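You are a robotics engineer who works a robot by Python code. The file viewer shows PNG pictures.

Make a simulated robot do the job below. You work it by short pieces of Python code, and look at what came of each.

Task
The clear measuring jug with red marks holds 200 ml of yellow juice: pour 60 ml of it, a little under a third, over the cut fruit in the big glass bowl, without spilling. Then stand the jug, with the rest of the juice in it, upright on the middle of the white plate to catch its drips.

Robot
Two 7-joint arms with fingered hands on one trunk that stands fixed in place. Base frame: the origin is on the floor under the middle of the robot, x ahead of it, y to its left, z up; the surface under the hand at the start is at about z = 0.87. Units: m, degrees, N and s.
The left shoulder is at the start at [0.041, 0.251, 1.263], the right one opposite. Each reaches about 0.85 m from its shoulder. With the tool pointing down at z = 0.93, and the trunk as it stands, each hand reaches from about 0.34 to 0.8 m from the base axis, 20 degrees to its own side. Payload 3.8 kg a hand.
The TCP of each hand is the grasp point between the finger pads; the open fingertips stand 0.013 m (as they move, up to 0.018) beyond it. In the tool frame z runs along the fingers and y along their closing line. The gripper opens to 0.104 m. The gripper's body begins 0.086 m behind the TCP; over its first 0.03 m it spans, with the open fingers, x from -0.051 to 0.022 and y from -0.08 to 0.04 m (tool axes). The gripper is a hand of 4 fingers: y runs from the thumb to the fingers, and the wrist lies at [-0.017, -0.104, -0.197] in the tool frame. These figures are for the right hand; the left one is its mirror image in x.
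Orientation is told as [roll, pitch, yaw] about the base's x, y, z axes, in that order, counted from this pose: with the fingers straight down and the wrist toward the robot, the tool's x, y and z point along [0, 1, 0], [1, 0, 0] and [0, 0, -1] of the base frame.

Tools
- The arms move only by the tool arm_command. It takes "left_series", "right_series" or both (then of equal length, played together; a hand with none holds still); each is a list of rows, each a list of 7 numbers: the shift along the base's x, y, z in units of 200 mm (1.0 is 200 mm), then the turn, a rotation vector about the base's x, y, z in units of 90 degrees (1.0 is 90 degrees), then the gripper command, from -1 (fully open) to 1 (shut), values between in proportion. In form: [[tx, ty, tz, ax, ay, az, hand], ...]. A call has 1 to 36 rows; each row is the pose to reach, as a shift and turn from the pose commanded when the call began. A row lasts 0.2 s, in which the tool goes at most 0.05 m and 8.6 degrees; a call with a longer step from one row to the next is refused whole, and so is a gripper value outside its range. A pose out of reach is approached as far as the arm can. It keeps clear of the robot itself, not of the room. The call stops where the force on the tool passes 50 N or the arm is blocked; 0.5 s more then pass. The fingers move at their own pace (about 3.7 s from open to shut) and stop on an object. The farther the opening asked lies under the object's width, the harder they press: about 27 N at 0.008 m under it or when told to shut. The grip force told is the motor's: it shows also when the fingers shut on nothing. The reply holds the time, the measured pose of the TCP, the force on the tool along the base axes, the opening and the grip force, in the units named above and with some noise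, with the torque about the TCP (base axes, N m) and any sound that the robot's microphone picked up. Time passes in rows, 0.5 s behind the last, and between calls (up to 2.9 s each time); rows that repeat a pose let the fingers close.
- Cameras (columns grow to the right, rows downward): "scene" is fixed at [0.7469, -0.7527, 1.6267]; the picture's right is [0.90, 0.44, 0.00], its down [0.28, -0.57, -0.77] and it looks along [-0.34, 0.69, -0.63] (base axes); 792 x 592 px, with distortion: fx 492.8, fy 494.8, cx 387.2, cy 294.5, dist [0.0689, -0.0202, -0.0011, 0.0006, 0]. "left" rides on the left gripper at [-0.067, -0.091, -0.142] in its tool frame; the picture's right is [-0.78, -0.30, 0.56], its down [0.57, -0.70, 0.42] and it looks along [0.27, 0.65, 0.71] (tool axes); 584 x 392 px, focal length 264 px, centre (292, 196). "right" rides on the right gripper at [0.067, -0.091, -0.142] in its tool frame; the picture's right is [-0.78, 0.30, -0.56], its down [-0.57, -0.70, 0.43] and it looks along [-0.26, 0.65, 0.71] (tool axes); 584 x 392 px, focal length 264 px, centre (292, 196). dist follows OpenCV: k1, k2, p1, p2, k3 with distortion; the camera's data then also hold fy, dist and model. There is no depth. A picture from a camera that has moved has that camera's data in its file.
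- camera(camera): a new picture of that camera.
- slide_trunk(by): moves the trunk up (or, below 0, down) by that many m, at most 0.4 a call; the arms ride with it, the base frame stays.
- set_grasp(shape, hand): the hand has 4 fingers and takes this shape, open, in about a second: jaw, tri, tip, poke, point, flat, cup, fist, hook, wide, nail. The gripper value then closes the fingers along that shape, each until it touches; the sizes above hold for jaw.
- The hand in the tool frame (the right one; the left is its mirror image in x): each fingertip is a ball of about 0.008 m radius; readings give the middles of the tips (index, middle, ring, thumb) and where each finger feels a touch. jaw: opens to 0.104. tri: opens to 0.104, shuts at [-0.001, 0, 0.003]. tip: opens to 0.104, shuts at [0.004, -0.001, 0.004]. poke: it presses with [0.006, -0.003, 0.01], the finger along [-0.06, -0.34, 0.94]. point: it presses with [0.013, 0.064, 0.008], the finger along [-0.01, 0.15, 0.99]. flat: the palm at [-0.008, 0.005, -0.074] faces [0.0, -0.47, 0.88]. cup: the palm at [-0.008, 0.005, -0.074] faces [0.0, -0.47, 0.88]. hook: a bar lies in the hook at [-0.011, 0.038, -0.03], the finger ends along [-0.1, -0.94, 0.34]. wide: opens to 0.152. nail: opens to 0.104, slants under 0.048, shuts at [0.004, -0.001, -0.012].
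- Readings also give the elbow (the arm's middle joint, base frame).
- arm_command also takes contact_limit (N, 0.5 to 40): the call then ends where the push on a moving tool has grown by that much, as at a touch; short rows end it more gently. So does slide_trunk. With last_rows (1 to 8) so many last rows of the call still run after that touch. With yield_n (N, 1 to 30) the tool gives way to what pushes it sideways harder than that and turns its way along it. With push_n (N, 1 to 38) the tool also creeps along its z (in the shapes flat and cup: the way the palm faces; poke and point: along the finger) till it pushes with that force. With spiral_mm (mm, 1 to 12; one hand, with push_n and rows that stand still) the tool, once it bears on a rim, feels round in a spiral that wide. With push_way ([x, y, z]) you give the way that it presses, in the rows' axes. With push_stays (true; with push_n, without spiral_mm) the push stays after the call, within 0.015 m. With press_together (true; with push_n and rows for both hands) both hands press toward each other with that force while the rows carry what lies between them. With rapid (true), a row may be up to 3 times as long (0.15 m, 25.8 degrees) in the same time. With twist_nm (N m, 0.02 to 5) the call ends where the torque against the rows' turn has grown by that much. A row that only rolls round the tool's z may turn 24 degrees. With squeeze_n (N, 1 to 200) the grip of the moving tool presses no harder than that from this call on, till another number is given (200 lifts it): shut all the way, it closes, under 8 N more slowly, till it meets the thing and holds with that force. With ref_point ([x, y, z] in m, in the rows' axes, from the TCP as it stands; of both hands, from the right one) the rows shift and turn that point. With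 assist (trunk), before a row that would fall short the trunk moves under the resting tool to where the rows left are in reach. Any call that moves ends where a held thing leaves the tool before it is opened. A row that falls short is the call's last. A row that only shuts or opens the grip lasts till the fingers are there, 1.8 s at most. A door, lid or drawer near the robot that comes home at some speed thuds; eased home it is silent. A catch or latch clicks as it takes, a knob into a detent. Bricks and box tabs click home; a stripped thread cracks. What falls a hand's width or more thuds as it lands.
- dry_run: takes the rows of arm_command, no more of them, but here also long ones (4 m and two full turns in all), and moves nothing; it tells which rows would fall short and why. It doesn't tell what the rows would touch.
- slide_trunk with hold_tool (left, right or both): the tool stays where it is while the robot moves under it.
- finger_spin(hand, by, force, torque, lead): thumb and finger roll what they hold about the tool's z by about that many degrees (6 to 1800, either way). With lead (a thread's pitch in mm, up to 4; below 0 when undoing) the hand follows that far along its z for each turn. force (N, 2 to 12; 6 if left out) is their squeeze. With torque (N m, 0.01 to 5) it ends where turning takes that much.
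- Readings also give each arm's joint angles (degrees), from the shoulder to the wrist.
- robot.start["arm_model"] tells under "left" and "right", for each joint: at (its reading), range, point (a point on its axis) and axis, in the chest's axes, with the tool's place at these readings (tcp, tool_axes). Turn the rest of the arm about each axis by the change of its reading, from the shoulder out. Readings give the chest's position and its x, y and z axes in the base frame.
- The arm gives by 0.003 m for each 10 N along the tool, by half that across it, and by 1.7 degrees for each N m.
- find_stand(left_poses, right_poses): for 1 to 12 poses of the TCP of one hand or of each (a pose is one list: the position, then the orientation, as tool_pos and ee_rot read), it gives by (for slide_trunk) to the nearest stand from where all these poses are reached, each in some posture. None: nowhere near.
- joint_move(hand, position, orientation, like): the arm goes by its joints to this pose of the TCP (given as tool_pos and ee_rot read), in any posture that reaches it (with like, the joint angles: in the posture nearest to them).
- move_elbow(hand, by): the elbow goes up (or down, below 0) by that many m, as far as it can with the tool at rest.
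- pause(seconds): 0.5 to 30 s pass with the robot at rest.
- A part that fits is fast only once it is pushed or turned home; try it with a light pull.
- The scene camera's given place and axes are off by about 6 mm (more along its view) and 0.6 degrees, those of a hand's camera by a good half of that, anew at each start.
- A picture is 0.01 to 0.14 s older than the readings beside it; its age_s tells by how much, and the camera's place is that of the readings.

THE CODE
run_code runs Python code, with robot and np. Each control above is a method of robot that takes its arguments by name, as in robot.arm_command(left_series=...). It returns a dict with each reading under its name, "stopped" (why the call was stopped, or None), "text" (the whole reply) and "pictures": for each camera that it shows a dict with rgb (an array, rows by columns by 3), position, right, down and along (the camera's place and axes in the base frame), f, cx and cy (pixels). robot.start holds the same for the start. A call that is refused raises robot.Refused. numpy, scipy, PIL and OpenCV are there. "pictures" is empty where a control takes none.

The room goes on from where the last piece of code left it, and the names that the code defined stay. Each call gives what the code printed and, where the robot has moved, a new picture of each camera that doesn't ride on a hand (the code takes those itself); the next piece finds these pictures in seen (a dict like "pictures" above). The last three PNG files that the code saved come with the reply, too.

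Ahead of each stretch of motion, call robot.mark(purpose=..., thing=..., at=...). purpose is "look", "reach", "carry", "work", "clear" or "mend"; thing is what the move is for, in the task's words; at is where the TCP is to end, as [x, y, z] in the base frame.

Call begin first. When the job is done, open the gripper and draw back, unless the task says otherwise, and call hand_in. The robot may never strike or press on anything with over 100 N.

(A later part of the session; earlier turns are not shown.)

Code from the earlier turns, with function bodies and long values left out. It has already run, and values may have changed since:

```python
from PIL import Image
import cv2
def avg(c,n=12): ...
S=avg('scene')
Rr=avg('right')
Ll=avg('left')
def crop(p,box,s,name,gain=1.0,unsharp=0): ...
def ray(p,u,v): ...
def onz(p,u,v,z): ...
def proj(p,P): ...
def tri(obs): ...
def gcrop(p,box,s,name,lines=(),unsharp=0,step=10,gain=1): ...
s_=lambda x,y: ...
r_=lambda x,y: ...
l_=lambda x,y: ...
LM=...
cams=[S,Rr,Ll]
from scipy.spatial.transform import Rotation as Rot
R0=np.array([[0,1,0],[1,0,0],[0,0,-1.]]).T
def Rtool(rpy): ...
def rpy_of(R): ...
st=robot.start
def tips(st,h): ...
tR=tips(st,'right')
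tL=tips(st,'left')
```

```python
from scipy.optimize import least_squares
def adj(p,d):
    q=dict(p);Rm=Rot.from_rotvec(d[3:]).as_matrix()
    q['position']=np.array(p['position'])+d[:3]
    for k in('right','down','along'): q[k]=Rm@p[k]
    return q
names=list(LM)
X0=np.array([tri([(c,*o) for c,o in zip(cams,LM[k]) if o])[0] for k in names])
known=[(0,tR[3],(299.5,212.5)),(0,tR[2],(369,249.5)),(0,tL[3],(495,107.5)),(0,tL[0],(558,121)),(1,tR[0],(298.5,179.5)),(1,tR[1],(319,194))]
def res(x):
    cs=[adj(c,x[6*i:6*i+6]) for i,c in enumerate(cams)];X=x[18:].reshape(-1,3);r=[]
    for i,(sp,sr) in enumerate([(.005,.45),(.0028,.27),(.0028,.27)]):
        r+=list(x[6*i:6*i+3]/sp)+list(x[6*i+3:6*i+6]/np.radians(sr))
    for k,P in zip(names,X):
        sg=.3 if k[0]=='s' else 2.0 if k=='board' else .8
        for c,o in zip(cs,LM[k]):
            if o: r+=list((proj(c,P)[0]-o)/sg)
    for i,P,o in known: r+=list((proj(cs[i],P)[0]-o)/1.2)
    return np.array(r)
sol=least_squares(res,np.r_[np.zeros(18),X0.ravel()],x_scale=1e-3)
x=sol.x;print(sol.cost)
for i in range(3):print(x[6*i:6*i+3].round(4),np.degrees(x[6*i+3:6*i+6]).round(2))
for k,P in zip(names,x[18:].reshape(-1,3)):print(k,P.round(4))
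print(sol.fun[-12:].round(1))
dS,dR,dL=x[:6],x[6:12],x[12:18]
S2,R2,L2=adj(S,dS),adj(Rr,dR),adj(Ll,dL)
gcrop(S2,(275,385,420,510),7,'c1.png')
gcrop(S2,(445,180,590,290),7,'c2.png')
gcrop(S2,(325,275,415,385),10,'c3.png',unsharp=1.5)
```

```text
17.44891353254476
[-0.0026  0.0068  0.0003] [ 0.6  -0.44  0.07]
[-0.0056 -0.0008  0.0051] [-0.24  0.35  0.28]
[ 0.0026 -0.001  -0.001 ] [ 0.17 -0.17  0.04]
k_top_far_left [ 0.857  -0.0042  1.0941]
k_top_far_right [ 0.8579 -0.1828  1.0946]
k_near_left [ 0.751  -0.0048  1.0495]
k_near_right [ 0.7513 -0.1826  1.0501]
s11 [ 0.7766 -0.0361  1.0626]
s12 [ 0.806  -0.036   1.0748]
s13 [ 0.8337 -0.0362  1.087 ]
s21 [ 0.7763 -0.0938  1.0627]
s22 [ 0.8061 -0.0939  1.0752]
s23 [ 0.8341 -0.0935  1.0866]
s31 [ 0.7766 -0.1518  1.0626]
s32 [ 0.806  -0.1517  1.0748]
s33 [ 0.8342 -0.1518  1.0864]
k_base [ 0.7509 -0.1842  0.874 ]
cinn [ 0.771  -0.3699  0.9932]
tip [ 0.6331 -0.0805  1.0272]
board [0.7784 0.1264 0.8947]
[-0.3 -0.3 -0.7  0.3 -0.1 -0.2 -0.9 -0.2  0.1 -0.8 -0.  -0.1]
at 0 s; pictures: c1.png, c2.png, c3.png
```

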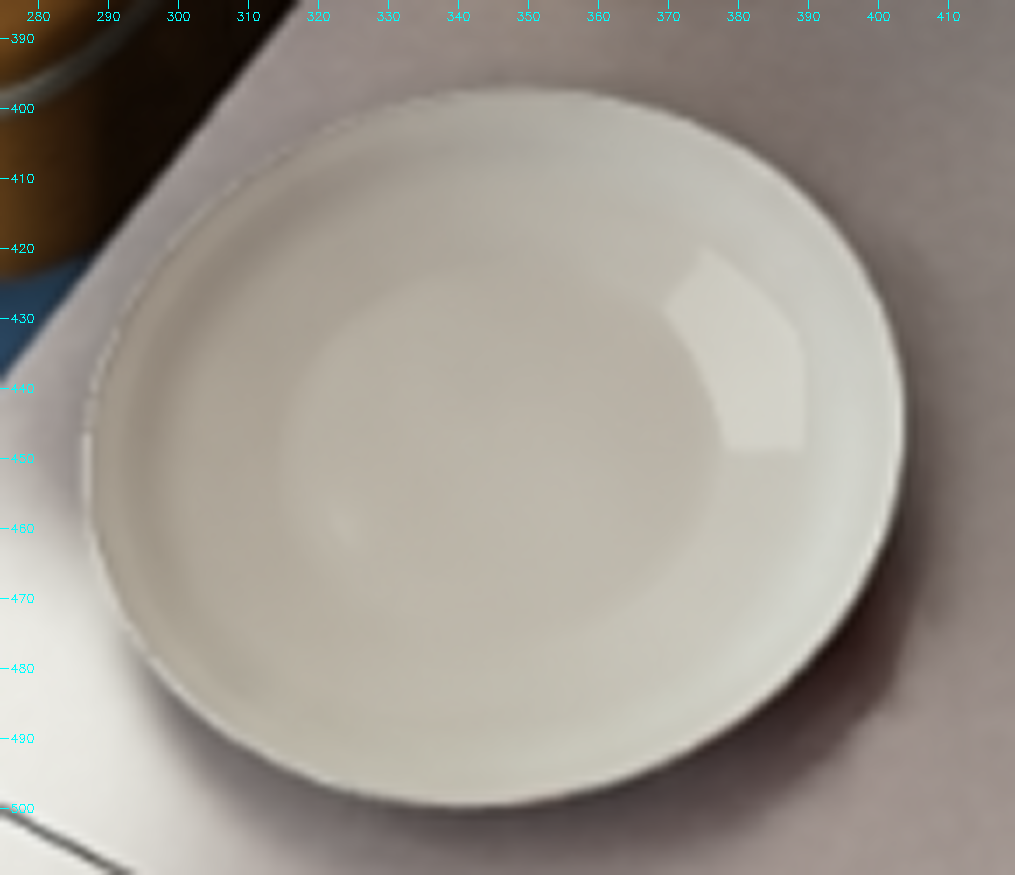

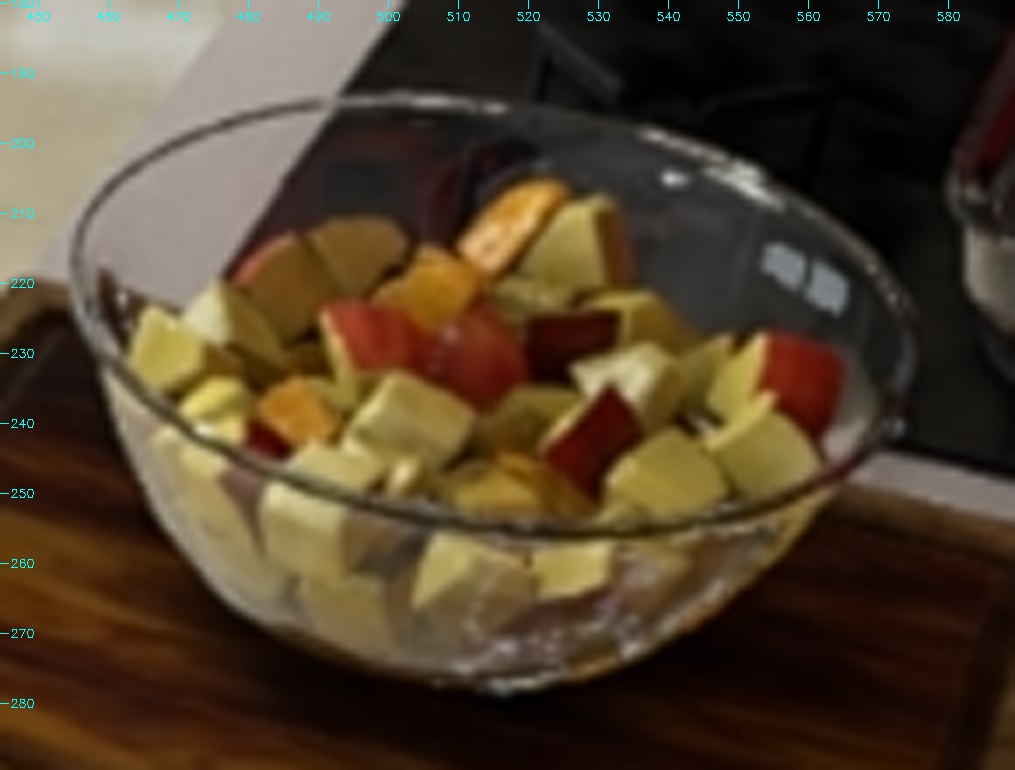

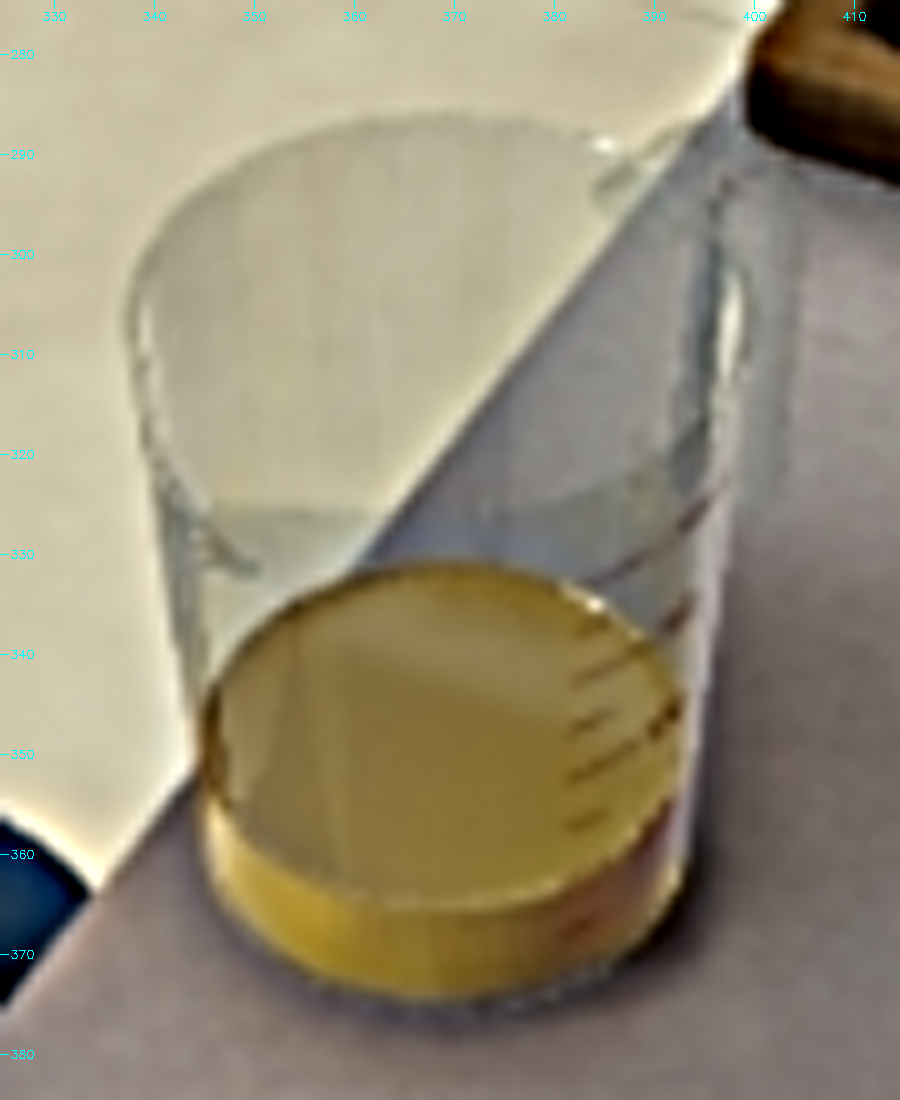

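```python
def cv(box,s): return lambda pts:[(box[0]+(x+.5)/s-.5,box[1]+(y+.5)/s-.5) for x,y in pts]
def circ(c,r,n=90):
    t=np.linspace(0,2*np.pi,n,endpoint=False);return np.array(c)+r*np.stack([np.cos(t),np.sin(t),0*t],1)
def fitc(obs,x0,z=None):
    def f(x):
        zz=x[2] if z is None else z
        return [np.linalg.norm(onz(p,u,v,zz)[:2]-x[:2])-x[3] for p,pts in obs for u,v in pts]
    s=least_squares(f,x0);x=s.x.copy()
    if z is not None:x[2]=z
    return x.round(4),np.std(s.fun).round(5)
plS=cv((275,385),7)([(510,87),(700,125),(850,245),(906,410),(860,600),(700,750),(470,808),(300,772),(150,665),(83,460),(130,300),(300,145)])
plR=cv((0,0),3)([(545,777),(640,812),(692,930),(660,1035),(580,1108),(497,1128),(400,1087),(354,980),(385,878),(460,803)])
print('plate',fitc([(S2,plS),(R2,plR)],[.45,-.3,.89,.1]))
bwS=cv((445,180),7)([(400,99),(600,120),(780,195),(880,280),(910,360),(870,450),(760,508),(600,530),(400,508),(220,445),(105,350),(76,265),(130,170),(260,113)])
bwL=cv((260,0),3)([(265,765),(160,787),(380,798),(470,885),(530,1010),(551,1130),(38,1080)])
print('bowl',fitc([(S2,bwS),(L2,bwL)],[.55,.25,1,.12]))
cj=cv((325,275),10);cr=cv((0,200),7)
rimS=cj([(430,112),(300,133),(200,190),(145,255),(128,320),(540,123),(640,165),(735,265),(748,320),(720,405),(620,485),(500,512)])
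rimR=cr([(10,212),(150,190),(320,207),(436,252),(520,345),(560,440),(20,912),(150,898)])
print('rim',fitc([(S2,rimS),(R2,rimR)],[.42,-.13,1,.05]))
juS=cj([(440,561),(330,580),(240,645),(201,740),(225,820),(310,885),(430,908),(560,885),(660,810),(686,725),(660,655),(570,590)])
juR=cr([(0,482),(100,427),(260,397),(400,422),(500,495),(522,570),(490,670),(380,770),(240,850),(80,885)])
print('juice',fitc([(S2,juS),(R2,juR)],[.42,-.13,.9,.05]))
boS=cj([(215,880),(260,945),(340,987),(440,1000),(540,985),(630,938),(680,875)])
for z in (.87,.875,.88): print('bottom',fitc([(S2,boS)],[.42,-.13,.9,.05],z))
for z in (.89,.9,.91): print('juiceS',fitc([(S2,juS)],[.42,-.13,.9,.05],z))
for z in (.99,1.0,1.01,1.02): print('rimS',fitc([(S2,rimS)],[.42,-.13,.9,.05],z))
for uv in [(160,590),(240,484),(300,405),(398,284)]: print('edge',onz(S2,*uv,.872).round(3))
```

```text
plate (array([ 0.4666, -0.3248,  0.8909,  0.0995]), np.float64(0.0012))
bowl (array([0.563 , 0.3178, 1.0156, 0.1396]), np.float64(0.00161))
rim (array([ 0.399 , -0.1145,  1.0168,  0.0592]), np.float64(0.00085))
juice (array([ 0.3997, -0.1131,  0.9027,  0.0494]), np.float64(0.00216))
bottom (array([ 0.3949, -0.108 ,  0.87  ,  0.0517]), np.float64(0.0004))
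bottom (array([ 0.3972, -0.1123,  0.875 ,  0.0513]), np.float64(0.0004))
bottom (array([ 0.3995, -0.1165,  0.88  ,  0.051 ]), np.float64(0.0004))
juiceS (array([ 0.3918, -0.1035,  0.89  ,  0.0507]), np.float64(0.00048))
juiceS (array([ 0.3966, -0.1122,  0.9   ,  0.05  ]), np.float64(0.00048))
juiceS (array([ 0.4014, -0.1209,  0.91  ,  0.0494]), np.float64(0.00047))
rimS (array([ 0.3836, -0.0872,  0.99  ,  0.0621]), np.float64(0.0008))
rimS (array([ 0.3893, -0.0976,  1.    ,  0.0611]), np.float64(0.00078))
rimS (array([ 0.3949, -0.1079,  1.01  ,  0.0601]), np.float64(0.00077))
rimS (array([ 0.4006, -0.1182,  1.02  ,  0.0592]), np.float64(0.00076))
edge [ 0.346 -0.625  0.872]
edge [ 0.342 -0.456  0.872]
edge [ 0.339 -0.281  0.872]
edge [0.344 0.141 0.872]
at 0 s; pictures: none, as the robot has not moved
```

```python
C=np.array([0.3985,-0.1135])
def pol(P): d=P[:2]-C; return round(np.hypot(*d),4),round(np.degrees(np.arctan2(d[1],d[0])),1),round(P[2],3)
for nm,pt,zs in [('spout',(225,555),[1.016,1.01]),('spout2',(255,570),[1.016,1.005]),('hroot',(605,190),[1.0,1.005,1.01]),('hleft_out',(700,120),[1.0,1.005,1.01]),('hright_out',(800,175),[.99,1.0,1.01]),('hbot',(760,530),[.89,.9,.91,.92,.93])]:
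    print(nm,[pol(onz(S2,*cj([pt])[0],z)) for z in zs])
for pt in [(420,825),(380,848),(460,790),(300,868),(500,705),(545,590)]: print('spoutR',pol(onz(R2,*cr([pt])[0],1.016)))
def Rside(a,pitch=0):
    a=np.radians(a);z=np.array([np.cos(a),np.sin(a),0]);x=np.array([0,0,1.]);y=np.cross(z,x)
    R=np.stack([x,y,z],1)
    return Rot.from_rotvec(-y*np.radians(pitch)).as_matrix()@R
for a in (15,25,35,45):
  for pitch in (0,15):
    R=Rside(a,pitch);P=np.r_[C,0.947]+0.008*R[:,2]
    r=robot.find_stand(right_poses=[list(P)+list(rpy_of(R))]);print(a,pitch,R[:,2].round(2),rpy_of(R).round(1),r['text'])
```

```text
spout [(np.float64(0.079), np.float64(-91.4), np.float64(1.016)), (np.float64(0.0737), np.float64(-94.2), np.float64(1.01))]
spout2 [(np.float64(0.0801), np.float64(-86.5), np.float64(1.016)), (np.float64(0.07), np.float64(-91.1), np.float64(1.005))]
hroot [(np.float64(0.0635), np.float64(86.8), np.float64(1.0)), (np.float64(0.0582), np.float64(83.8), np.float64(1.005)), (np.float64(0.0531), np.float64(80.2), np.float64(1.01))]
hleft_out [(np.float64(0.0934), np.float64(83.4), np.float64(1.0)), (np.float64(0.088), np.float64(81.2), np.float64(1.005)), (np.float64(0.0828), np.float64(78.8), np.float64(1.01))]
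hright_out [(np.float64(0.1024), np.float64(71.9), np.float64(0.99)), (np.float64(0.0934), np.float64(66.9), np.float64(1.0)), (np.float64(0.0853), np.float64(60.8), np.float64(1.01))]
hbot [(np.float64(0.0991), np.float64(74.4), np.float64(0.89)), (np.float64(0.091), np.float64(70.1), np.float64(0.9)), (np.float64(0.0835), np.float64(65.0), np.float64(0.91)), (np.float64(0.0768), np.float64(58.9), np.float64(0.92)), (np.float64(0.0712), np.float64(51.8), np.float64(0.93))]
spoutR (np.float64(0.0705), np.float64(-104.3), np.float64(1.016))
spoutR (np.float64(0.0696), np.float64(-108.8), np.float64(1.016))
spoutR (np.float64(0.0703), np.float64(-98.9), np.float64(1.016))
spoutR (np.float64(0.0654), np.float64(-116.2), np.float64(1.016))
spoutR (np.float64(0.0652), np.float64(-88.0), np.float64(1.016))
spoutR (np.float64(0.0615), np.float64(-70.6), np.float64(1.016))
15 0 [0.97 0.26 0.  ] [ 90.   0. -75.] by: 0.0
15 15 [ 0.93  0.25 -0.26] [ 75.   0. -75.] by: 0.0
25 0 [0.91 0.42 0.  ] [ 90.   0. -65.] by: 0.0
25 15 [ 0.88  0.41 -0.26] [ 75.   0. -65.] by: 0.0
35 0 [0.82 0.57 0.  ] [ 90.   0. -55.] by: 0.0
35 15 [ 0.79  0.55 -0.26] [ 75.   0. -55.] by: 0.0
45 0 [0.71 0.71 0.  ] [ 90.   0. -45.] by: 0.0
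45 15 [ 0.68  0.68 -0.26] [ 75.   0. -45.] by: 0.0
at 0 s; pictures: scene
```

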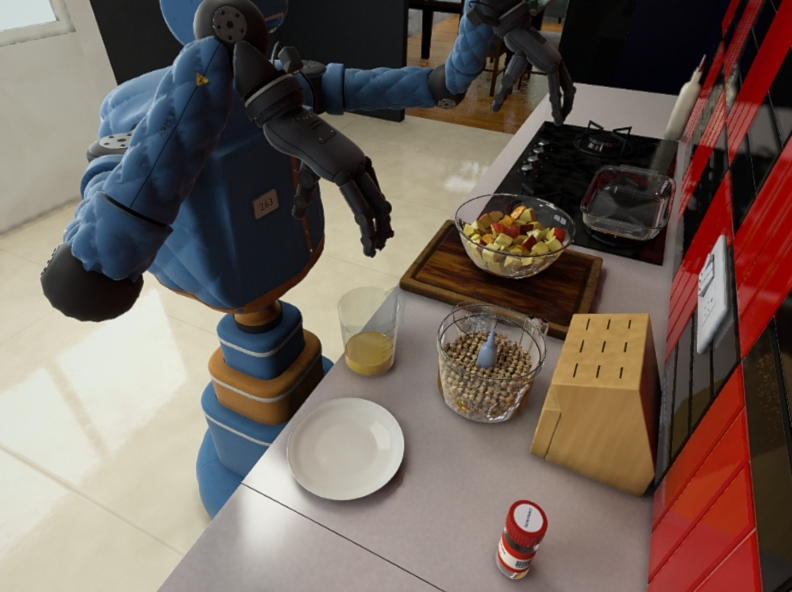

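```python
Pc=np.array(st['right_tool_pos']);Rc=Rtool([0,0,0])
def rows_for(poses,g,P0=None,R0_=None):
    P0=Pc if P0 is None else P0;Rr0=Rc if R0_ is None else R0_
    gs=g if hasattr(g,'__len__') else [g]*len(poses)
    return [list((P-P0)/.2)+list(Rot.from_matrix(R@Rr0.T).as_rotvec()/(np.pi/2))+[float(gg)] for (P,R),gg in zip(poses,gs)]
for a in (15,20,25,35,45):
  for back in (-0.008,0.03,0.06):
   for z in (0.947,1.08):
    R=Rside(a);P=np.r_[C,z]-back*R[:,2]
    r=robot.dry_run(right_series=rows_for([(P,R)],-1))
    print(a,back,z,r['text'])
print(r.keys())
```

```text
shoulder); short by 0.212 m and 75.0 degrees; the last pose is in reach with the trunk moved by 0.15 m; with assist the robot looks for a place from which the rows are in reach)
right fingertips at the last pose, as now bent (base frame): [[0.363, -0.188, 1.093], [0.364, -0.188, 1.07], [0.36, -0.189, 1.046], [0.32, -0.076, 1.081]]
25 -0.008 0.947 right hand would fall short: row 1 (row 1: joint 4 at its end (1 is at the shoulder); short by 0.281 m and 73.0 degrees; another posture of the arm reaches the last pose; with assist the robot looks for a place from which the rows are in reach)
right fingertips at the last pose, as now bent (base frame): [[0.431, -0.161, 0.96], [0.433, -0.162, 0.937], [0.429, -0.163, 0.913], [0.379, -0.054, 0.948]]
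25 -0.008 1.08 right hand would fall short: row 1 (row 1: joint 4 at its end (1 is at the shoulder); short by 0.193 m and 69.0 degrees; the last pose is in reach with the trunk moved by 0.05 m; with assist the robot looks for a place from which the rows are in reach)
right fingertips at the last pose, as now bent (base frame): [[0.431, -0.161, 1.093], [0.433, -0.162, 1.07], [0.429, -0.163, 1.046], [0.379, -0.054, 1.081]]
25 0.03 0.947 right hand would fall short: row 1 (row 1: joint 4 at its end (1 is at the shoulder); short by 0.287 m and 75.0 degrees; another posture of the arm reaches the last pose; with assist the robot looks for a place from which the rows are in reach)
right fingertips at the last pose, as now bent (base frame): [[0.397, -0.178, 0.96], [0.398, -0.178, 0.937], [0.394, -0.179, 0.913], [0.345, -0.071, 0.948]]
25 0.03 1.08 right hand would fall short: row 1 (row 1: joint 4 at its end (1 is at the shoulder); short by 0.2 m and 72.0 degrees; the last pose is in reach with the trunk moved by 0.1 m; with assist the robot looks for a place from which the rows are in reach)
right fingertips at the last pose, as now bent (base frame): [[0.397, -0.178, 1.093], [0.398, -0.178, 1.07], [0.394, -0.179, 1.046], [0.345, -0.071, 1.081]]
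25 0.06 0.947 right hand would fall short: row 1 (row 1: joint 4 at its end (1 is at the shoulder); short by 0.294 m and 76.0 degrees; another posture of the arm reaches the last pose; with assist the robot looks for a place from which the rows are in reach)
right fingertips at the last pose, as now bent (base frame): [[0.37, -0.19, 0.96], [0.371, -0.191, 0.937], [0.367, -0.192, 0.913], [0.317, -0.083, 0.948]]
25 0.06 1.08 right hand would fall short: row 1 (row 1: joint 4 at its end (1 is at the shoulder); short by 0.206 m and 73.0 degrees; the last pose is in reach with the trunk moved by 0.1 m; with assist the robot looks for a place from which the rows are in reach)
right fingertips at the last pose, as now bent (base frame): [[0.37, -0.19, 1.093], [0.371, -0.191, 1.07], [0.367, -0.192, 1.046], [0.317, -0.083, 1.081]]
35 -0.008 0.947 right hand would fall short: row 1 (row 1: joint 4 at its end (1 is at the shoulder); short by 0.271 m and 68.0 degrees; another posture of the arm reaches the last pose; with assist the robot looks for a place from which the rows are in reach)
right fingertips at the last pose, as now bent (base frame): [[0.439, -0.155, 0.96], [0.441, -0.155, 0.937], [0.437, -0.156, 0.913], [0.369, -0.058, 0.948]]
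35 -0.008 1.08 right hand would fall short: row 1 (row 1: joint 4 at its end (1 is at the shoulder); short by 0.185 m and 63.0 degrees; another posture of the arm reaches the last pose; with assist the robot looks for a place from which the rows are in reach)
right fingertips at the last pose, as now bent (base frame): [[0.439, -0.155, 1.093], [0.441, -0.155, 1.07], [0.437, -0.156, 1.046], [0.369, -0.058, 1.081]]
35 0.03 0.947 right hand would fall short: row 1 (row 1: joint 4 at its end (1 is at the shoulder); short by 0.275 m and 69.0 degrees; another posture of the arm reaches the last pose; with assist the robot looks for a place from which the rows are in reach)
right fingertips at the last pose, as now bent (base frame): [[0.408, -0.176, 0.96], [0.409, -0.177, 0.937], [0.406, -0.178, 0.913], [0.338, -0.08, 0.948]]
35 0.03 1.08 right hand would fall short: row 1 (row 1: joint 4 at its end (1 is at the shoulder); short by 0.19 m and 66.0 degrees; the last pose is in reach with the trunk moved by 0.05 m; with assist the robot looks for a place from which the rows are in reach)
right fingertips at the last pose, as now bent (base frame): [[0.408, -0.176, 1.093], [0.409, -0.177, 1.07], [0.406, -0.178, 1.046], [0.338, -0.08, 1.081]]
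35 0.06 0.947 right hand would fall short: row 1 (row 1: joint 4 at its end (1 is at the shoulder); short by 0.28 m and 70.0 degrees; another posture of the arm reaches the last pose; with assist the robot looks for a place from which the rows are in reach)
right fingertips at the last pose, as now bent (base frame): [[0.384, -0.194, 0.96], [0.385, -0.194, 0.937], [0.381, -0.195, 0.913], [0.314, -0.097, 0.948]]
35 0.06 1.08 right hand would fall short: row 1 (row 1: joint 4 at its end (1 is at the shoulder); short by 0.193 m and 67.0 degrees; the last pose is in reach with the trunk moved by 0.05 m; with assist the robot looks for a place from which the rows are in reach)
right fingertips at the last pose, as now bent (base frame): [[0.384, -0.194, 1.093], [0.385, -0.194, 1.07], [0.381, -0.195, 1.046], [0.314, -0.097, 1.081]]
45 -0.008 0.947 right hand would fall short: row 1 (row 1: joint 4 at its end (1 is at the shoulder); short by 0.257 m and 61.0 degrees; another posture of the arm reaches the last pose; with assist the robot looks for a place from which the rows are in reach)
right fingertips at the last pose, as now bent (base frame): [[0.446, -0.147, 0.96], [0.447, -0.147, 0.937], [0.444, -0.149, 0.913], [0.36, -0.064, 0.948]]
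45 -0.008 1.08 right hand would fall short: row 1 (row 1: joint 4 at its end (1 is at the shoulder); short by 0.176 m and 57.0 degrees; another posture of the arm reaches the last pose; with assist the robot looks for a place from which the rows are in reach)
right fingertips at the last pose, as now bent (base frame): [[0.446, -0.147, 1.093], [0.447, -0.147, 1.07], [0.444, -0.149, 1.046], [0.36, -0.064, 1.081]]
45 0.03 0.947 right hand would fall short: row 1 (row 1: joint 4 at its end (1 is at the shoulder); short by 0.26 m and 63.0 degrees; another posture of the arm reaches the last pose; with assist the robot looks for a place from which the rows are in reach)
right fingertips at the last pose, as now bent (base frame): [[0.419, -0.173, 0.96], [0.42, -0.173, 0.937], [0.417, -0.176, 0.913], [0.333, -0.091, 0.948]]
45 0.03 1.08 right hand would fall short: row 1 (row 1: joint 4 at its end (1 is at the shoulder); short by 0.177 m and 59.0 degrees; the last pose is in reach with the trunk moved by 0.05 m; with assist the robot looks for a place from which the rows are in reach)
right fingertips at the last pose, as now bent (base frame): [[0.419, -0.173, 1.093], [0.42, -0.173, 1.07], [0.417, -0.176, 1.046], [0.333, -0.091, 1.081]]
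45 0.06 0.947 right hand would fall short: row 1 (row 1: joint 4 at its end (1 is at the shoulder); short by 0.265 m and 64.0 degrees; another posture of the arm reaches the last pose; with assist the robot looks for a place from which the rows are in reach)
right fingertips at the last pose, as now bent (base frame): [[0.398, -0.195, 0.96], [0.399, -0.195, 0.937], [0.396, -0.197, 0.913], [0.312, -0.112, 0.948]]
45 0.06 1.08 right hand would fall short: row 1 (row 1: joint 4 at its end (1 is at the shoulder); short by 0.177 m and 60.0 degrees; the last pose is in reach with the trunk moved by 0.05 m; with assist the robot looks for a place from which the rows are in reach)
right fingertips at the last pose, as now bent (base frame): [[0.398, -0.195, 1.093], [0.399, -0.195, 1.07], [0.396, -0.197, 1.046], [0.312, -0.112, 1.081]]
dict_keys(['stopped', 'text', 'right hand would fall short', 'right fingertips at the last pose, as now bent (base frame)', 'pictures'])
at 0 s; pictures: scene
```

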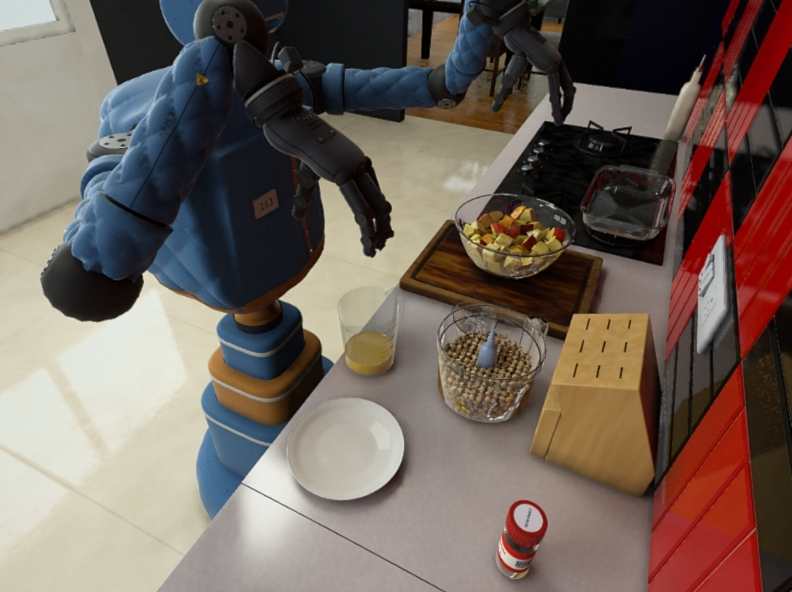

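```python
from scipy.spatial.transform import Slerp, RotationSpline
from scipy.interpolate import PchipInterpolator, CubicSpline
AM=st['arm_model']
def fk(q,h='right',ch=None):
    ch=ch or st
    m=AM[h];R=np.eye(3);t=np.zeros(3);pts=[]
    for i in range(7):
        p=np.array(m['point'][i]);a=np.array(m['axis'][i]);a=a/np.linalg.norm(a)
        pts.append(R@p+t)
        Ri=Rot.from_rotvec(a*np.radians(q[i]-m['at'][i])).as_matrix()
        t=t+R@(p-Ri@p);R=R@Ri
    A=np.array(ch['chest axes']).T;c=np.array(ch['chest position'])
    return A@(R@m['tcp']+t)+c,A@R@np.array(m['tool_axes']).T,np.array(pts)@A.T+c
q0=np.array(st['right_joint angles']);print(fk(q0))
def ik(P,R,q,h='right',ch=None):
    lo,hi=np.array(AM[h]['range']).T;q=np.clip(q,lo+.1,hi-.1)
    def f(x):
        p,r,_=fk(x,h,ch);return np.r_[(p-P)*1000,Rot.from_matrix(r@R.T).as_rotvec()*200,(x-q)*.02]
    s=least_squares(f,q,bounds=(lo,hi));return s.x,np.linalg.norm(s.fun[:6])
def path(keys,dp=.04,da=7.5,n=None,ease=True):
    Ps=np.array([k[0] for k in keys]);Rs=Rot.from_matrix([k[1] for k in keys])
    seg=[max(np.linalg.norm(Ps[i+1]-Ps[i])/dp,np.degrees((Rs[i+1]*Rs[i].inv()).magnitude())/da,1e-3) for i in range(len(keys)-1)]
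    t=np.r_[0,np.cumsum(seg)];fp=PchipInterpolator(t,Ps)
    rv=(Rs*Rs[0].inv()).as_rotvec();fr=PchipInterpolator(t,rv)
    tt=np.linspace(0,t[-1],600);PP=fp(tt);RR=Rot.from_rotvec(fr(tt))*Rs[0]
    d=np.maximum(np.linalg.norm(np.diff(PP,axis=0),axis=1)/dp,np.degrees((RR[1:]*RR[:-1].inv()).magnitude())/da);L=np.r_[0,np.cumsum(d)]
    n=n or int(np.ceil(L[-1]))+(2 if ease else 0)
    w=np.ones(n)
    if ease and n>=4: w[0]=w[-1]=.33;w[1]=w[-2]=.67
    u=np.interp(np.cumsum(w)/w.sum()*L[-1],L,tt)
    return [(fp(x),(Rot.from_rotvec(fr(x))*Rs[0]).as_matrix()) for x in u]
def slerp(A,B,f): return Rot.from_rotvec(Rot.from_matrix(B@A.T).as_rotvec()*f).as_matrix()@A
for a in (20,30,40):
  for back in (0.04,0.07,0.09):
    R=Rside(a);P=np.r_[C,0.947]-back*R[:,2]
    keys=[(Pc,Rc),(np.array([.44,-.29,1.14]),slerp(Rc,Rside(45),.45)),(np.array([.35,-.22,1.06]),slerp(Rc,Rside(45),.9)),(P,R)]
    ps=path(keys);r=robot.dry_run(right_series=rows_for(ps,-1));print(a,back,len(ps),r['text'].split('\n')[0][:500])
    q=q0
    for p_,r_2 in ps:q,e=ik(p_,r_2,q)
    print(q.round(),round(e,1),fk(q)[2][[3,5,6]].round(3).tolist())
```

```text
(array([ 0.45438112, -0.29383941,  1.31063318]), array([[-6.88656180e-04,  1.00001218e+00,  2.94931179e-03],
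       [ 1.00000030e+00,  7.06142655e-04, -5.18932161e-04],
       [-4.88174462e-04,  2.94942099e-03, -1.00001280e+00]]), array([[ 0.04168421, -0.18150346,  1.26250147],
       [ 0.04167042, -0.25050346,  1.26247387],
       [ 0.10210287, -0.32599595,  1.26271728],
       [ 0.25786469, -0.49028286,  1.28599846],
       [ 0.30261866, -0.44441143,  1.36242825],
       [ 0.34935731, -0.31056594,  1.50689557],
       [ 0.38265817, -0.31063467,  1.46307598]]))
20 0.04 18 right hand would fall short: row 9, 10, 11, 12, 13, 14, 15, 16, 17, 18 (row 9: joint 4 at its end (1 is at the shoulder); short by 0.017 m and 6.0 degrees; another posture of the arm reaches the last pose; with assist the robot looks for a place from which the rows are in reach)
[-18.  16. -47. 120. -90. -66. 172.] 16.0 [[-0.053, -0.321, 0.961], [0.142, -0.094, 0.95], [0.194, -0.11, 0.947]]
20 0.07 18 right hand would fall short: row 9, 10, 11, 12, 13, 14, 15, 16, 17, 18 (row 9: joint 4 at its end (1 is at the shoulder); short by 0.014 m and 5.0 degrees; the last pose is in reach with the trunk moved by 0.05 m; with assist the robot looks for a place from which the rows are in reach)
[-19.  22. -52. 123. -90. -73. 172.] 20.7 [[-0.056, -0.347, 0.969], [0.115, -0.102, 0.955], [0.167, -0.118, 0.951]]
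20 0.09 18 right hand would fall short: row 9, 10, 11, 12, 13, 14, 15, 16, 17, 18 (row 9: joint 4 at its end (1 is at the shoulder); short by 0.01 m and 4.0 degrees; the last pose is in reach with the trunk moved by 0.05 m; with assist the robot looks for a place from which the rows are in reach)
[-18.  25. -57. 125. -90. -78. 172.] 24.2 [[-0.051, -0.366, 0.974], [0.096, -0.106, 0.958], [0.149, -0.123, 0.954]]
30 0.04 18 right hand would fall short: row 9, 10, 11, 12, 13, 14, 15, 16, 17, 18 (row 9: joint 4 at its end (1 is at the shoulder); short by 0.014 m and 5.0 degrees; another posture of the arm reaches the last pose; with assist the robot looks for a place from which the rows are in reach)
[-29.  12. -31. 124. -90. -39. 172.] 17.4 [[-0.107, -0.301, 0.979], [0.144, -0.141, 0.953], [0.198, -0.147, 0.949]]
30 0.07 18 right hand would fall short: row 9, 10, 11, 12, 13, 14, 15, 16, 17, 18 (row 9: joint 4 at its end (1 is at the shoulder); short by 0.01 m and 4.0 degrees; another posture of the arm reaches the last pose; with assist the robot looks for a place from which the rows are in reach)
[-34.  14. -30. 128. -90. -40. 172.] 23.7 [[-0.129, -0.316, 0.995], [0.12, -0.154, 0.961], [0.174, -0.161, 0.956]]
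30 0.09 18 right hand would fall short: row 9, 10, 11, 12, 13, 14, 15, 16, 17, 18 (row 9: joint 4 at its end (1 is at the shoulder); short by 0.007 m and 3.0 degrees; another posture of the arm reaches the last pose; with assist the robot looks for a place from which the rows are in reach)
[ 101.   92. -147.  144.  -28.  -35.  172.] 187.7 [[0.048, -0.573, 1.238], [0.186, -0.354, 1.088], [0.229, -0.336, 1.06]]
40 0.04 18 right hand would fall short: row 9, 10, 11, 12, 13, 14, 15, 16, 17, 18 (row 9: joint 4 at its end (1 is at the shoulder); short by 0.014 m and 5.0 degrees; another posture of the arm reaches the last pose; with assist the robot looks for a place from which the rows are in reach)
[-37. -14.  -4. 121. -52.  12. 128.] 0.0 [[-0.139, -0.171, 1.006], [0.15, -0.186, 0.93], [0.205, -0.183, 0.93]]
40 0.07 18 right hand would fall short: row 9, 10, 11, 12, 13, 14, 15, 16, 17, 18 (row 9: joint 4 at its end (1 is at the shoulder); short by 0.01 m and 4.0 degrees; another posture of the arm reaches the last pose; with assist the robot looks for a place from which the rows are in reach)
[-41.  -9.  -4. 124. -33.  12. 114.] 0.0 [[-0.16, -0.2, 1.014], [0.127, -0.205, 0.93], [0.182, -0.202, 0.93]]
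40 0.09 17 right hand would fall short: row 9, 10, 11, 12, 13, 14, 15, 16, 17 (row 9: joint 4 at its end (1 is at the shoulder); short by 0.018 m and 7.0 degrees; another posture of the arm reaches the last pose; with assist the robot looks for a place from which the rows are in reach)
[ 102.   95. -147.  144.  -28.  -30.  172.] 161.1 [[0.032, -0.573, 1.236], [0.184, -0.36, 1.09], [0.227, -0.34, 1.063]]
at 0 s; pictures: scene
```

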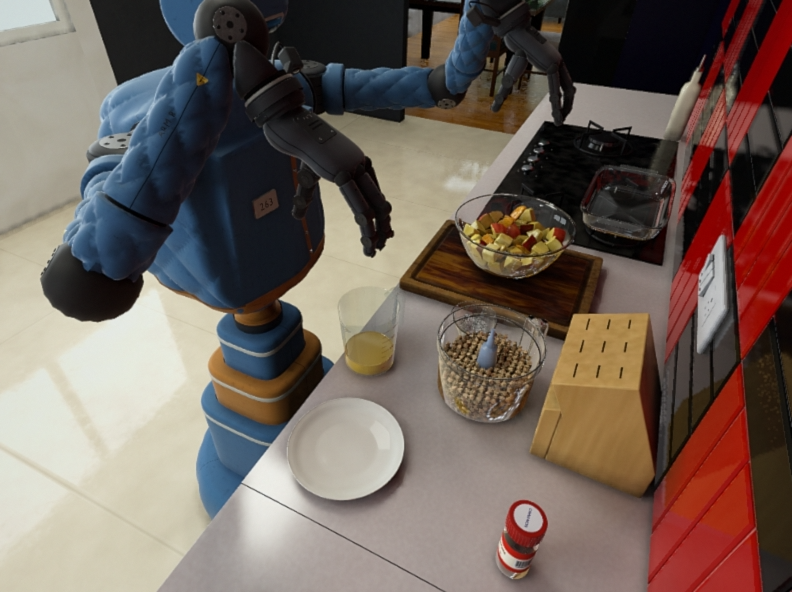

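```python
ZT=0.872;HJ=0.144;SP=-103.
BC=np.array([0.563,0.318]);PL=np.array([0.4666,-0.3248])
def Rz(a): return Rot.from_euler('z',a,degrees=True).as_matrix()
def Ry(a): return Rot.from_euler('y',a,degrees=True).as_matrix()
aG=20;RG=Rside(aG);PG=np.r_[C,0.947]+0.008*RG[:,2]
RJ0=Rz(SP);PJ0=np.r_[C,ZT]
tJ=RJ0.T@(PG-PJ0);rJ=RJ0.T@RG   # tool in jug frame (x = spout)
LIP=np.array([0.0705,0,HJ])
def tool_from_jug(PJ,RJ): return PJ+RJ@tJ,RJ@rJ
def pourpose(psi,th,L):
    RJ=Rz(psi)@Ry(th);return tool_from_jug(L-RJ@LIP,RJ)
def fs(poses): return robot.find_stand(right_poses=[list(P)+list(rpy_of(R)) for P,R in poses])['text']
qg,e=ik(PG,RG,np.array([-5,25,-50,115,85,65,0.]));print(qg.round(),e,fk(qg)[2][[3,5]].round(3))
for psi in (-50,-35,-20,-5):
    d=Rz(psi)[:,0]
    up=tool_from_jug(np.r_[BC,1.04]-0.07*d,Rz(psi));pp=pourpose(psi,80,np.r_[BC,1.07])
    q1,e1=ik(*up,np.array([70,-15,-60,50,70,40,0.]));q2,e2=ik(*pp,q1)
    print(psi,q1.round(),round(e1,1),q2.round(),round(e2,1),fk(q2)[2][[3,5]].round(3).tolist(),pp[0].round(3),fs([up,pp]))
for psi in (-103,-85,-70):
    pp=tool_from_jug(np.r_[PL,.878],Rz(psi));q2,e2=ik(*pp,qg);print(psi,q2.round(),round(e2,1),fk(q2)[2][[3,5]].round(3).tolist(),fs([pp]))
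Rpre=Rside(42);Ppre=np.array([0.325,-0.19,0.965])
qp,e=ik(Ppre,Rpre,qg+[-10,5,0,0,0,0,0]);print(qp.round(),e,fk(qp)[2][[3,5]].round(3).tolist(),fs([(Ppre,Rpre)]))
for f in np.linspace(0,1,13):
    P,R,pts=fk(q0+(qp-q0)*f);print(P.round(3),'thumb',(P+R@[0,-.085,-.013]).round(3),'ring',(P+R@[-.035,.085,-.013]).round(3),pts[5].round(2))
```

```text
[ -8.  15. -50. 111.  92.  69.  -2.] 0.0017116374473485215 [[ 0.    -0.314  0.948]
 [ 0.186 -0.08   0.93 ]]
-50 [ 67. -23. -90.  58. 152.  43.   4.] 24.9 [ 68. -23. -90.  62. 161.  40.  76.] 42.7 [[0.3, -0.097, 1.141], [0.349, 0.197, 1.118]] [0.516 0.384 1.132] by: None
-35 [ 61. -21. -80.  56. 144.  23.  -1.] 0.0 [ 67. -23. -89.  59. 157.  28.  79.] 2.2 [[0.299, -0.097, 1.139], [0.363, 0.193, 1.11]] [0.501 0.37  1.132] by: -0.3
-20 [ 65. -16. -81.  55. 117.   4.  32.] 0.0 [ 68. -15. -87.  64. 164.  10.  70.] 0.0 [[0.317, -0.138, 1.135], [0.401, 0.148, 1.11]] [0.489 0.352 1.132] by: -0.3
-5 [ 56. -22. -48.  44. 109. -32.   8.] 0.0 [ 68. -11. -83.  60. 147. -14.  86.] 0.0 [[0.325, -0.158, 1.136], [0.451, 0.112, 1.11]] [0.483 0.332 1.132] by: -0.3
-103 [ -8.  42. -30. 113. 112.  55.  12.] 0.0 [[0.017, -0.457, 1.014], [0.254, -0.291, 0.936]] by: 0.0
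-85 [ -7.  57. -34. 110. 103.  43.  34.] 0.0 [[0.033, -0.51, 1.07], [0.254, -0.359, 0.936]] by: 0.0
-70 [  4.  67. -47. 104.  84.  38.  61.] 0.0 [[0.065, -0.538, 1.115], [0.27, -0.412, 0.936]] by: 0.0
[-21.  51. -47. 129.  91.  57.  18.] 0.007219024034366424 [[-0.031, -0.486, 1.053], [0.109, -0.244, 0.948]] by: 0.0
[ 0.454 -0.294  1.311] thumb [ 0.369 -0.294  1.323] ring [ 0.539 -0.329  1.324] [ 0.35 -0.31  1.51]
[ 0.479 -0.247  1.257] thumb [ 0.396 -0.263  1.269] ring [ 0.569 -0.269  1.266] [ 0.38 -0.3   1.45]
[ 0.489 -0.2    1.207] thumb [ 0.409 -0.229  1.216] ring [ 0.581 -0.21   1.213] [ 0.4  -0.3   1.39]
[ 0.487 -0.156  1.163] thumb [ 0.41  -0.194  1.167] ring [ 0.579 -0.158  1.168] [ 0.41 -0.29  1.32]
[ 0.476 -0.118  1.128] thumb [ 0.401 -0.161  1.125] ring [ 0.568 -0.114  1.133] [ 0.41 -0.29  1.26]
[ 0.46  -0.088  1.102] thumb [ 0.386 -0.131  1.09 ] ring [ 0.553 -0.084  1.106] [ 0.4  -0.28  1.2 ]
[ 0.443 -0.068  1.082] thumb [ 0.368 -0.106  1.064] ring [ 0.536 -0.068  1.086] [ 0.38 -0.27  1.14]
[ 0.428 -0.06   1.068] thumb [ 0.35  -0.089  1.045] ring [ 0.52  -0.067  1.069] [ 0.35 -0.27  1.09]
[ 0.414 -0.065  1.054] thumb [ 0.332 -0.08   1.029] ring [ 0.505 -0.083  1.05 ] [ 0.31 -0.26  1.04]
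[ 0.4   -0.081  1.037] thumb [ 0.316 -0.08   1.016] ring [ 0.487 -0.112  1.027] [ 0.27 -0.26  1.01]
[ 0.383 -0.109  1.017] thumb [ 0.301 -0.089  1.001] ring [ 0.461 -0.155  0.997] [ 0.22 -0.25  0.98]
[ 0.359 -0.146  0.992] thumb [ 0.282 -0.108  0.984] ring [ 0.425 -0.206  0.964] [ 0.16 -0.25  0.96]
[ 0.325 -0.19   0.965] thumb [ 0.258 -0.136  0.965] ring [ 0.372 -0.262  0.93 ] [ 0.11 -0.24  0.95]
at 0 s; pictures: scene
```

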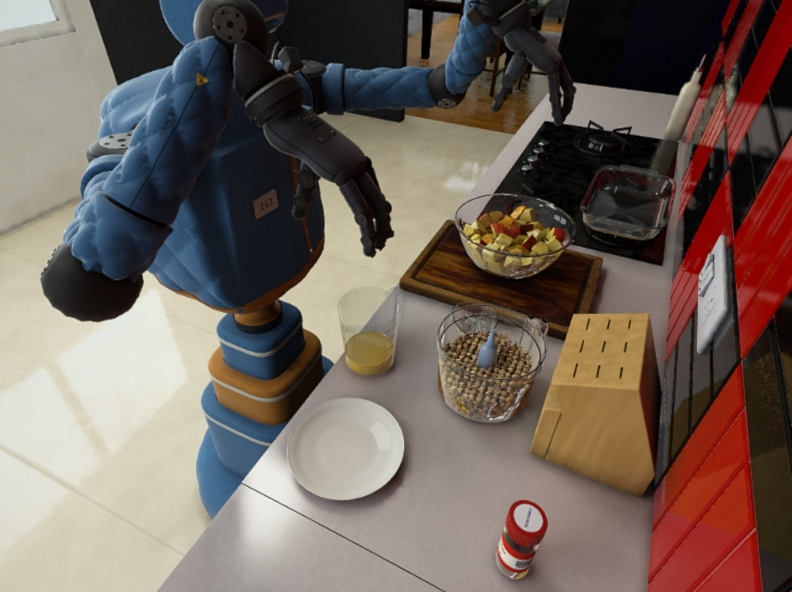

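```python
for psi in (-20,0,10,20,30,45,60,90):
  for off in ([0,0],[-0.01,-0.04]):
    d=Rz(psi)[:,0];B=BC+off
    up=tool_from_jug(np.r_[B,1.04]-0.07*d,Rz(psi));pp=pourpose(psi,80,np.r_[B,1.07])
    q1,e1=ik(*up,np.array([70,-5,-75,60,100,-30,30.]));q2,e2=ik(*pp,q1)
    print(psi,off,q1.round(),round(e1,1),q2.round(),round(e2,1),fk(q2)[2][[3,5]].round(3).tolist(),fs([up]),fs([pp]))
```

```text
-20 [0, 0] [ 66. -16. -82.  55. 116.   5.  34.] 0.0 [ 68. -15. -87.  64. 164.  10.  70.] 0.0 [[0.317, -0.138, 1.135], [0.401, 0.148, 1.11]] by: -0.3 by: -0.3
-20 [-0.01, -0.04] [ 43. -16. -50.  69.  57. -20.  56.] 0.0 [ 32. -23. -43.  77.  44. -33. 135.] 0.0 [[0.202, -0.106, 1.021], [0.391, 0.108, 1.11]] by: -0.1 by: -0.1
0 [0, 0] [ 60. -23. -50.  36. 120. -39.   1.] 0.0 [ 68. -11. -81.  56. 148. -23.  83.] 0.0 [[0.325, -0.158, 1.137], [0.469, 0.103, 1.11]] by: -0.3 by: -0.3
0 [-0.01, -0.04] [ 56. -12. -55.  55. 116. -35.  12.] 0.0 [ 69.  -2. -84.  69. 150. -18.  84.] 0.0 [[0.336, -0.209, 1.135], [0.459, 0.063, 1.11]] by: -0.3 by: -0.1
10 [0, 0] [ 73. -23. -79.  22. 164. -49. -13.] 9.9 [ 73. -14. -86.  44. 164. -41.  72.] 0.0 [[0.331, -0.146, 1.161], [0.508, 0.09, 1.11]] by: -0.4 by: -0.3
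10 [-0.01, -0.04] [ 61. -17. -51.  38. 124. -53.   1.] 0.0 [ 66.  -4. -75.  60. 143. -39.  85.] 0.0 [[0.33, -0.197, 1.125], [0.498, 0.05, 1.11]] by: -0.4 by: -0.3
20 [0, 0] [ 75. -23. -81.  18. 164. -58. -12.] 29.8 [ 75. -23. -85.  20. 164. -65.  69.] 3.2 [[0.314, -0.098, 1.178], [0.544, 0.082, 1.111]] by: -0.4 by: -0.3
20 [-0.01, -0.04] [ 74. -23. -77.  13. 160. -68. -13.] 9.7 [ 75.  -8. -87.  44. 164. -56.  72.] 0.0 [[0.34, -0.174, 1.164], [0.538, 0.044, 1.11]] by: -0.4 by: -0.3
30 [0, 0] [ 76. -23. -82.  16. 164. -66. -11.] 52.3 [ 77. -23. -86.  16. 164. -74.  70.] 25.2 [[0.316, -0.097, 1.185], [0.557, 0.067, 1.119]] by: None by: -0.3
30 [-0.01, -0.04] [ 75. -23. -64.  11. 145. -75. -11.] 33.4 [ 75. -23. -70.  11. 147. -83.  69.] 6.0 [[0.317, -0.099, 1.184], [0.571, 0.041, 1.112]] by: -0.4 by: -0.3
45 [0, 0] [ 78. -23. -84.  12. 164. -76. -10.] 90.4 [ 79. -23. -88.  12. 164. -84.  70.] 63.1 [[0.318, -0.097, 1.193], [0.571, 0.049, 1.129]] by: None by: None
45 [-0.01, -0.04] [ 75. -22. -54.  11. 133. -84.  -9.] 72.2 [ 76. -22. -62.  11. 137. -92.  71.] 45.0 [[0.323, -0.108, 1.191], [0.584, 0.024, 1.124]] by: None by: None
60 [0, 0] [ 78. -23. -63.  11. 140. -85.  -8.] 132.4 [ 78. -23. -63.  11. 136. -94.  73.] 105.8 [[0.322, -0.102, 1.199], [0.582, 0.035, 1.14]] by: None by: None
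60 [-0.01, -0.04] [ 77. -21. -60.  11. 137. -91.  -9.] 114.4 [  77.  -20.  -61.   11.  135. -100.   71.] 88.0 [[0.328, -0.114, 1.197], [0.592, 0.011, 1.136]] by: None by: None
90 [0, 0] [ 81. -22. -69.  11. 141. -97. -11.] 224.7 [  80.  -21.  -58.   11.  128. -106.   72.] 200.7 [[0.328, -0.11, 1.21], [0.593, 0.021, 1.161]] by: None by: None
90 [-0.01, -0.04] [  81.  -20.  -67.   11.  139. -104.  -12.] 206.2 [  80.  -20.  -57.   11.  127. -112.   70.] 182.8 [[0.333, -0.12, 1.209], [0.602, 0.002, 1.159]] by: None by: None
at 0 s; pictures: scene
```

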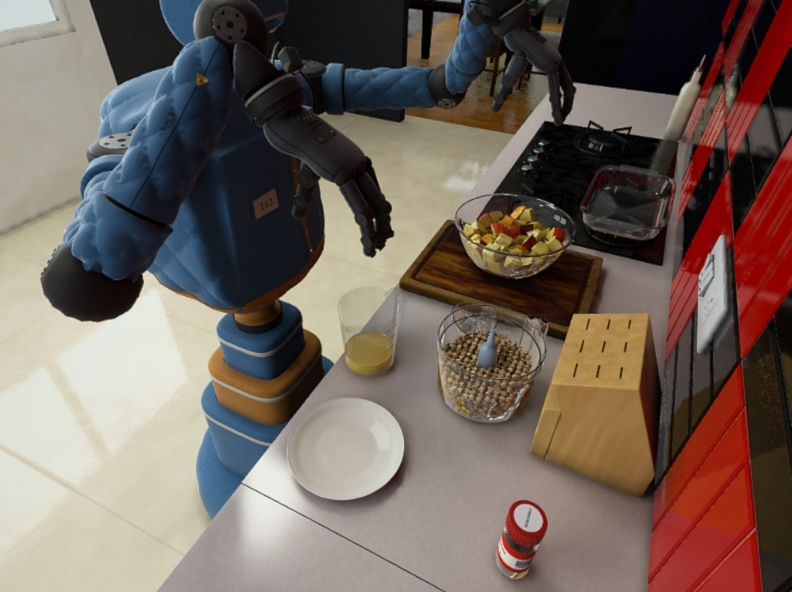

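```python
def on_toolx(p,uv,x,h):
    P=np.array(st[h+'_tool_pos']);R=Rtool(st[h+'_ee_rot']);o=R.T@(p['position']-P);r=R.T@ray(p,*uv);return (o+r*(x-o[0])/r[0]).round(3)
c=cv((280,150),7)
for nm,pt,x in [('thMCP',(180,205),-.014),('thIP',(135,365),-.01),('ringPIP',(568,487),-.045),('ringDIP',(605,645),-.044),('ringMCP',(440,205),-.036)]:
    print(nm,on_toolx(S2,c([pt])[0],x,'right'))
c=cv((470,30),7)
for nm,pt,x in [('thBase',(355,185),0),('thMCP',(263,360),-.014),('thIP',(203,488),-.01),('idxPIP',(592,482),-.022),('idxDIP',(603,587),-.021),('idxMCP',(578,272),-.012)]:
    print(nm,on_toolx(S2,c([pt])[0],x,'left'))
c=cv((220,140),5)
for nm,pt,x in [('thMCP',(382,657),.014),('thIP',(210,840),.01),('idxPIP',(476,103),.022),('idxDIP',(400,153),.021)]:
    print(nm,on_toolx(R2,c([pt])[0],x,'right'))
for psi in (-40,-30,-20,-10):
  for off in ([-.03,-.01],[-0.02,-0.03],[-0.03,-0.05],[0,-0.06],[-.02,-.08]):
   o=[]
   for z in (1.06,1.09):
    d=Rz(psi)[:,0];B=BC+off
    up=tool_from_jug(np.r_[B,z-.02]-0.07*d,Rz(psi));pp=pourpose(psi,80,np.r_[B,z])
    o+=[fs([up]),fs([pp])]
   print(psi,off,o)
```

```text
thMCP [-0.014 -0.035 -0.057]
thIP [-0.01  -0.051 -0.021]
ringPIP [-0.045  0.055 -0.045]
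ringDIP [-0.044  0.061 -0.017]
ringMCP [-0.036  0.029 -0.081]
thBase [ 0.    -0.029 -0.09 ]
thMCP [-0.014 -0.041 -0.051]
thIP [-0.01  -0.053 -0.017]
idxPIP [-0.022  0.047 -0.036]
idxDIP [-0.021  0.055 -0.012]
idxMCP [-0.012  0.031 -0.08 ]
thMCP [ 0.014 -0.042 -0.047]
thIP [ 0.01  -0.053 -0.016]
idxPIP [ 0.022  0.039 -0.038]
idxDIP [ 0.021  0.047 -0.016]
-40 [-0.03, -0.01] ['by: -0.3', 'by: -0.1', 'by: -0.3', 'by: None']
-40 [-0.02, -0.03] ['by: -0.3', 'by: -0.3', 'by: -0.3', 'by: -0.3']
-40 [-0.03, -0.05] ['by: -0.1', 'by: -0.1', 'by: -0.3', 'by: -0.3']
-40 [0, -0.06] ['by: -0.1', 'by: -0.1', 'by: -0.1', 'by: -0.1']
-40 [-0.02, -0.08] ['by: -0.1', 'by: -0.1', 'by: 0.0', 'by: 0.0']
-30 [-0.03, -0.01] ['by: -0.3', 'by: -0.3', 'by: -0.3', 'by: -0.3']
-30 [-0.02, -0.03] ['by: -0.1', 'by: -0.1', 'by: -0.3', 'by: -0.3']
-30 [-0.03, -0.05] ['by: -0.1', 'by: -0.1', 'by: -0.1', 'by: 0.0']
-30 [0, -0.06] ['by: -0.1', 'by: -0.1', 'by: -0.1', 'by: -0.1']
-30 [-0.02, -0.08] ['by: -0.1', 'by: 0.0', 'by: 0.0', 'by: 0.0']
-20 [-0.03, -0.01] ['by: -0.3', 'by: -0.1', 'by: -0.3', 'by: -0.3']
-20 [-0.02, -0.03] ['by: -0.1', 'by: -0.1', 'by: -0.1', 'by: -0.3']
-20 [-0.03, -0.05] ['by: -0.1', 'by: -0.1', 'by: -0.1', 'by: 0.0']
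-20 [0, -0.06] ['by: -0.1', 'by: -0.1', 'by: -0.1', 'by: -0.1']
-20 [-0.02, -0.08] ['by: -0.1', 'by: 0.0', 'by: -0.1', 'by: 0.0']
-10 [-0.03, -0.01] ['by: -0.3', 'by: -0.1', 'by: -0.3', 'by: -0.3']
-10 [-0.02, -0.03] ['by: -0.3', 'by: -0.1', 'by: -0.3', 'by: -0.1']
-10 [-0.03, -0.05] ['by: -0.1', 'by: -0.1', 'by: -0.1', 'by: 0.0']
-10 [0, -0.06] ['by: -0.2', 'by: -0.1', 'by: -0.3', 'by: -0.1']
-10 [-0.02, -0.08] ['by: -0.1', 'by: 0.0', 'by: -0.1', 'by: 0.0']
at 0 s; pictures: scene
```

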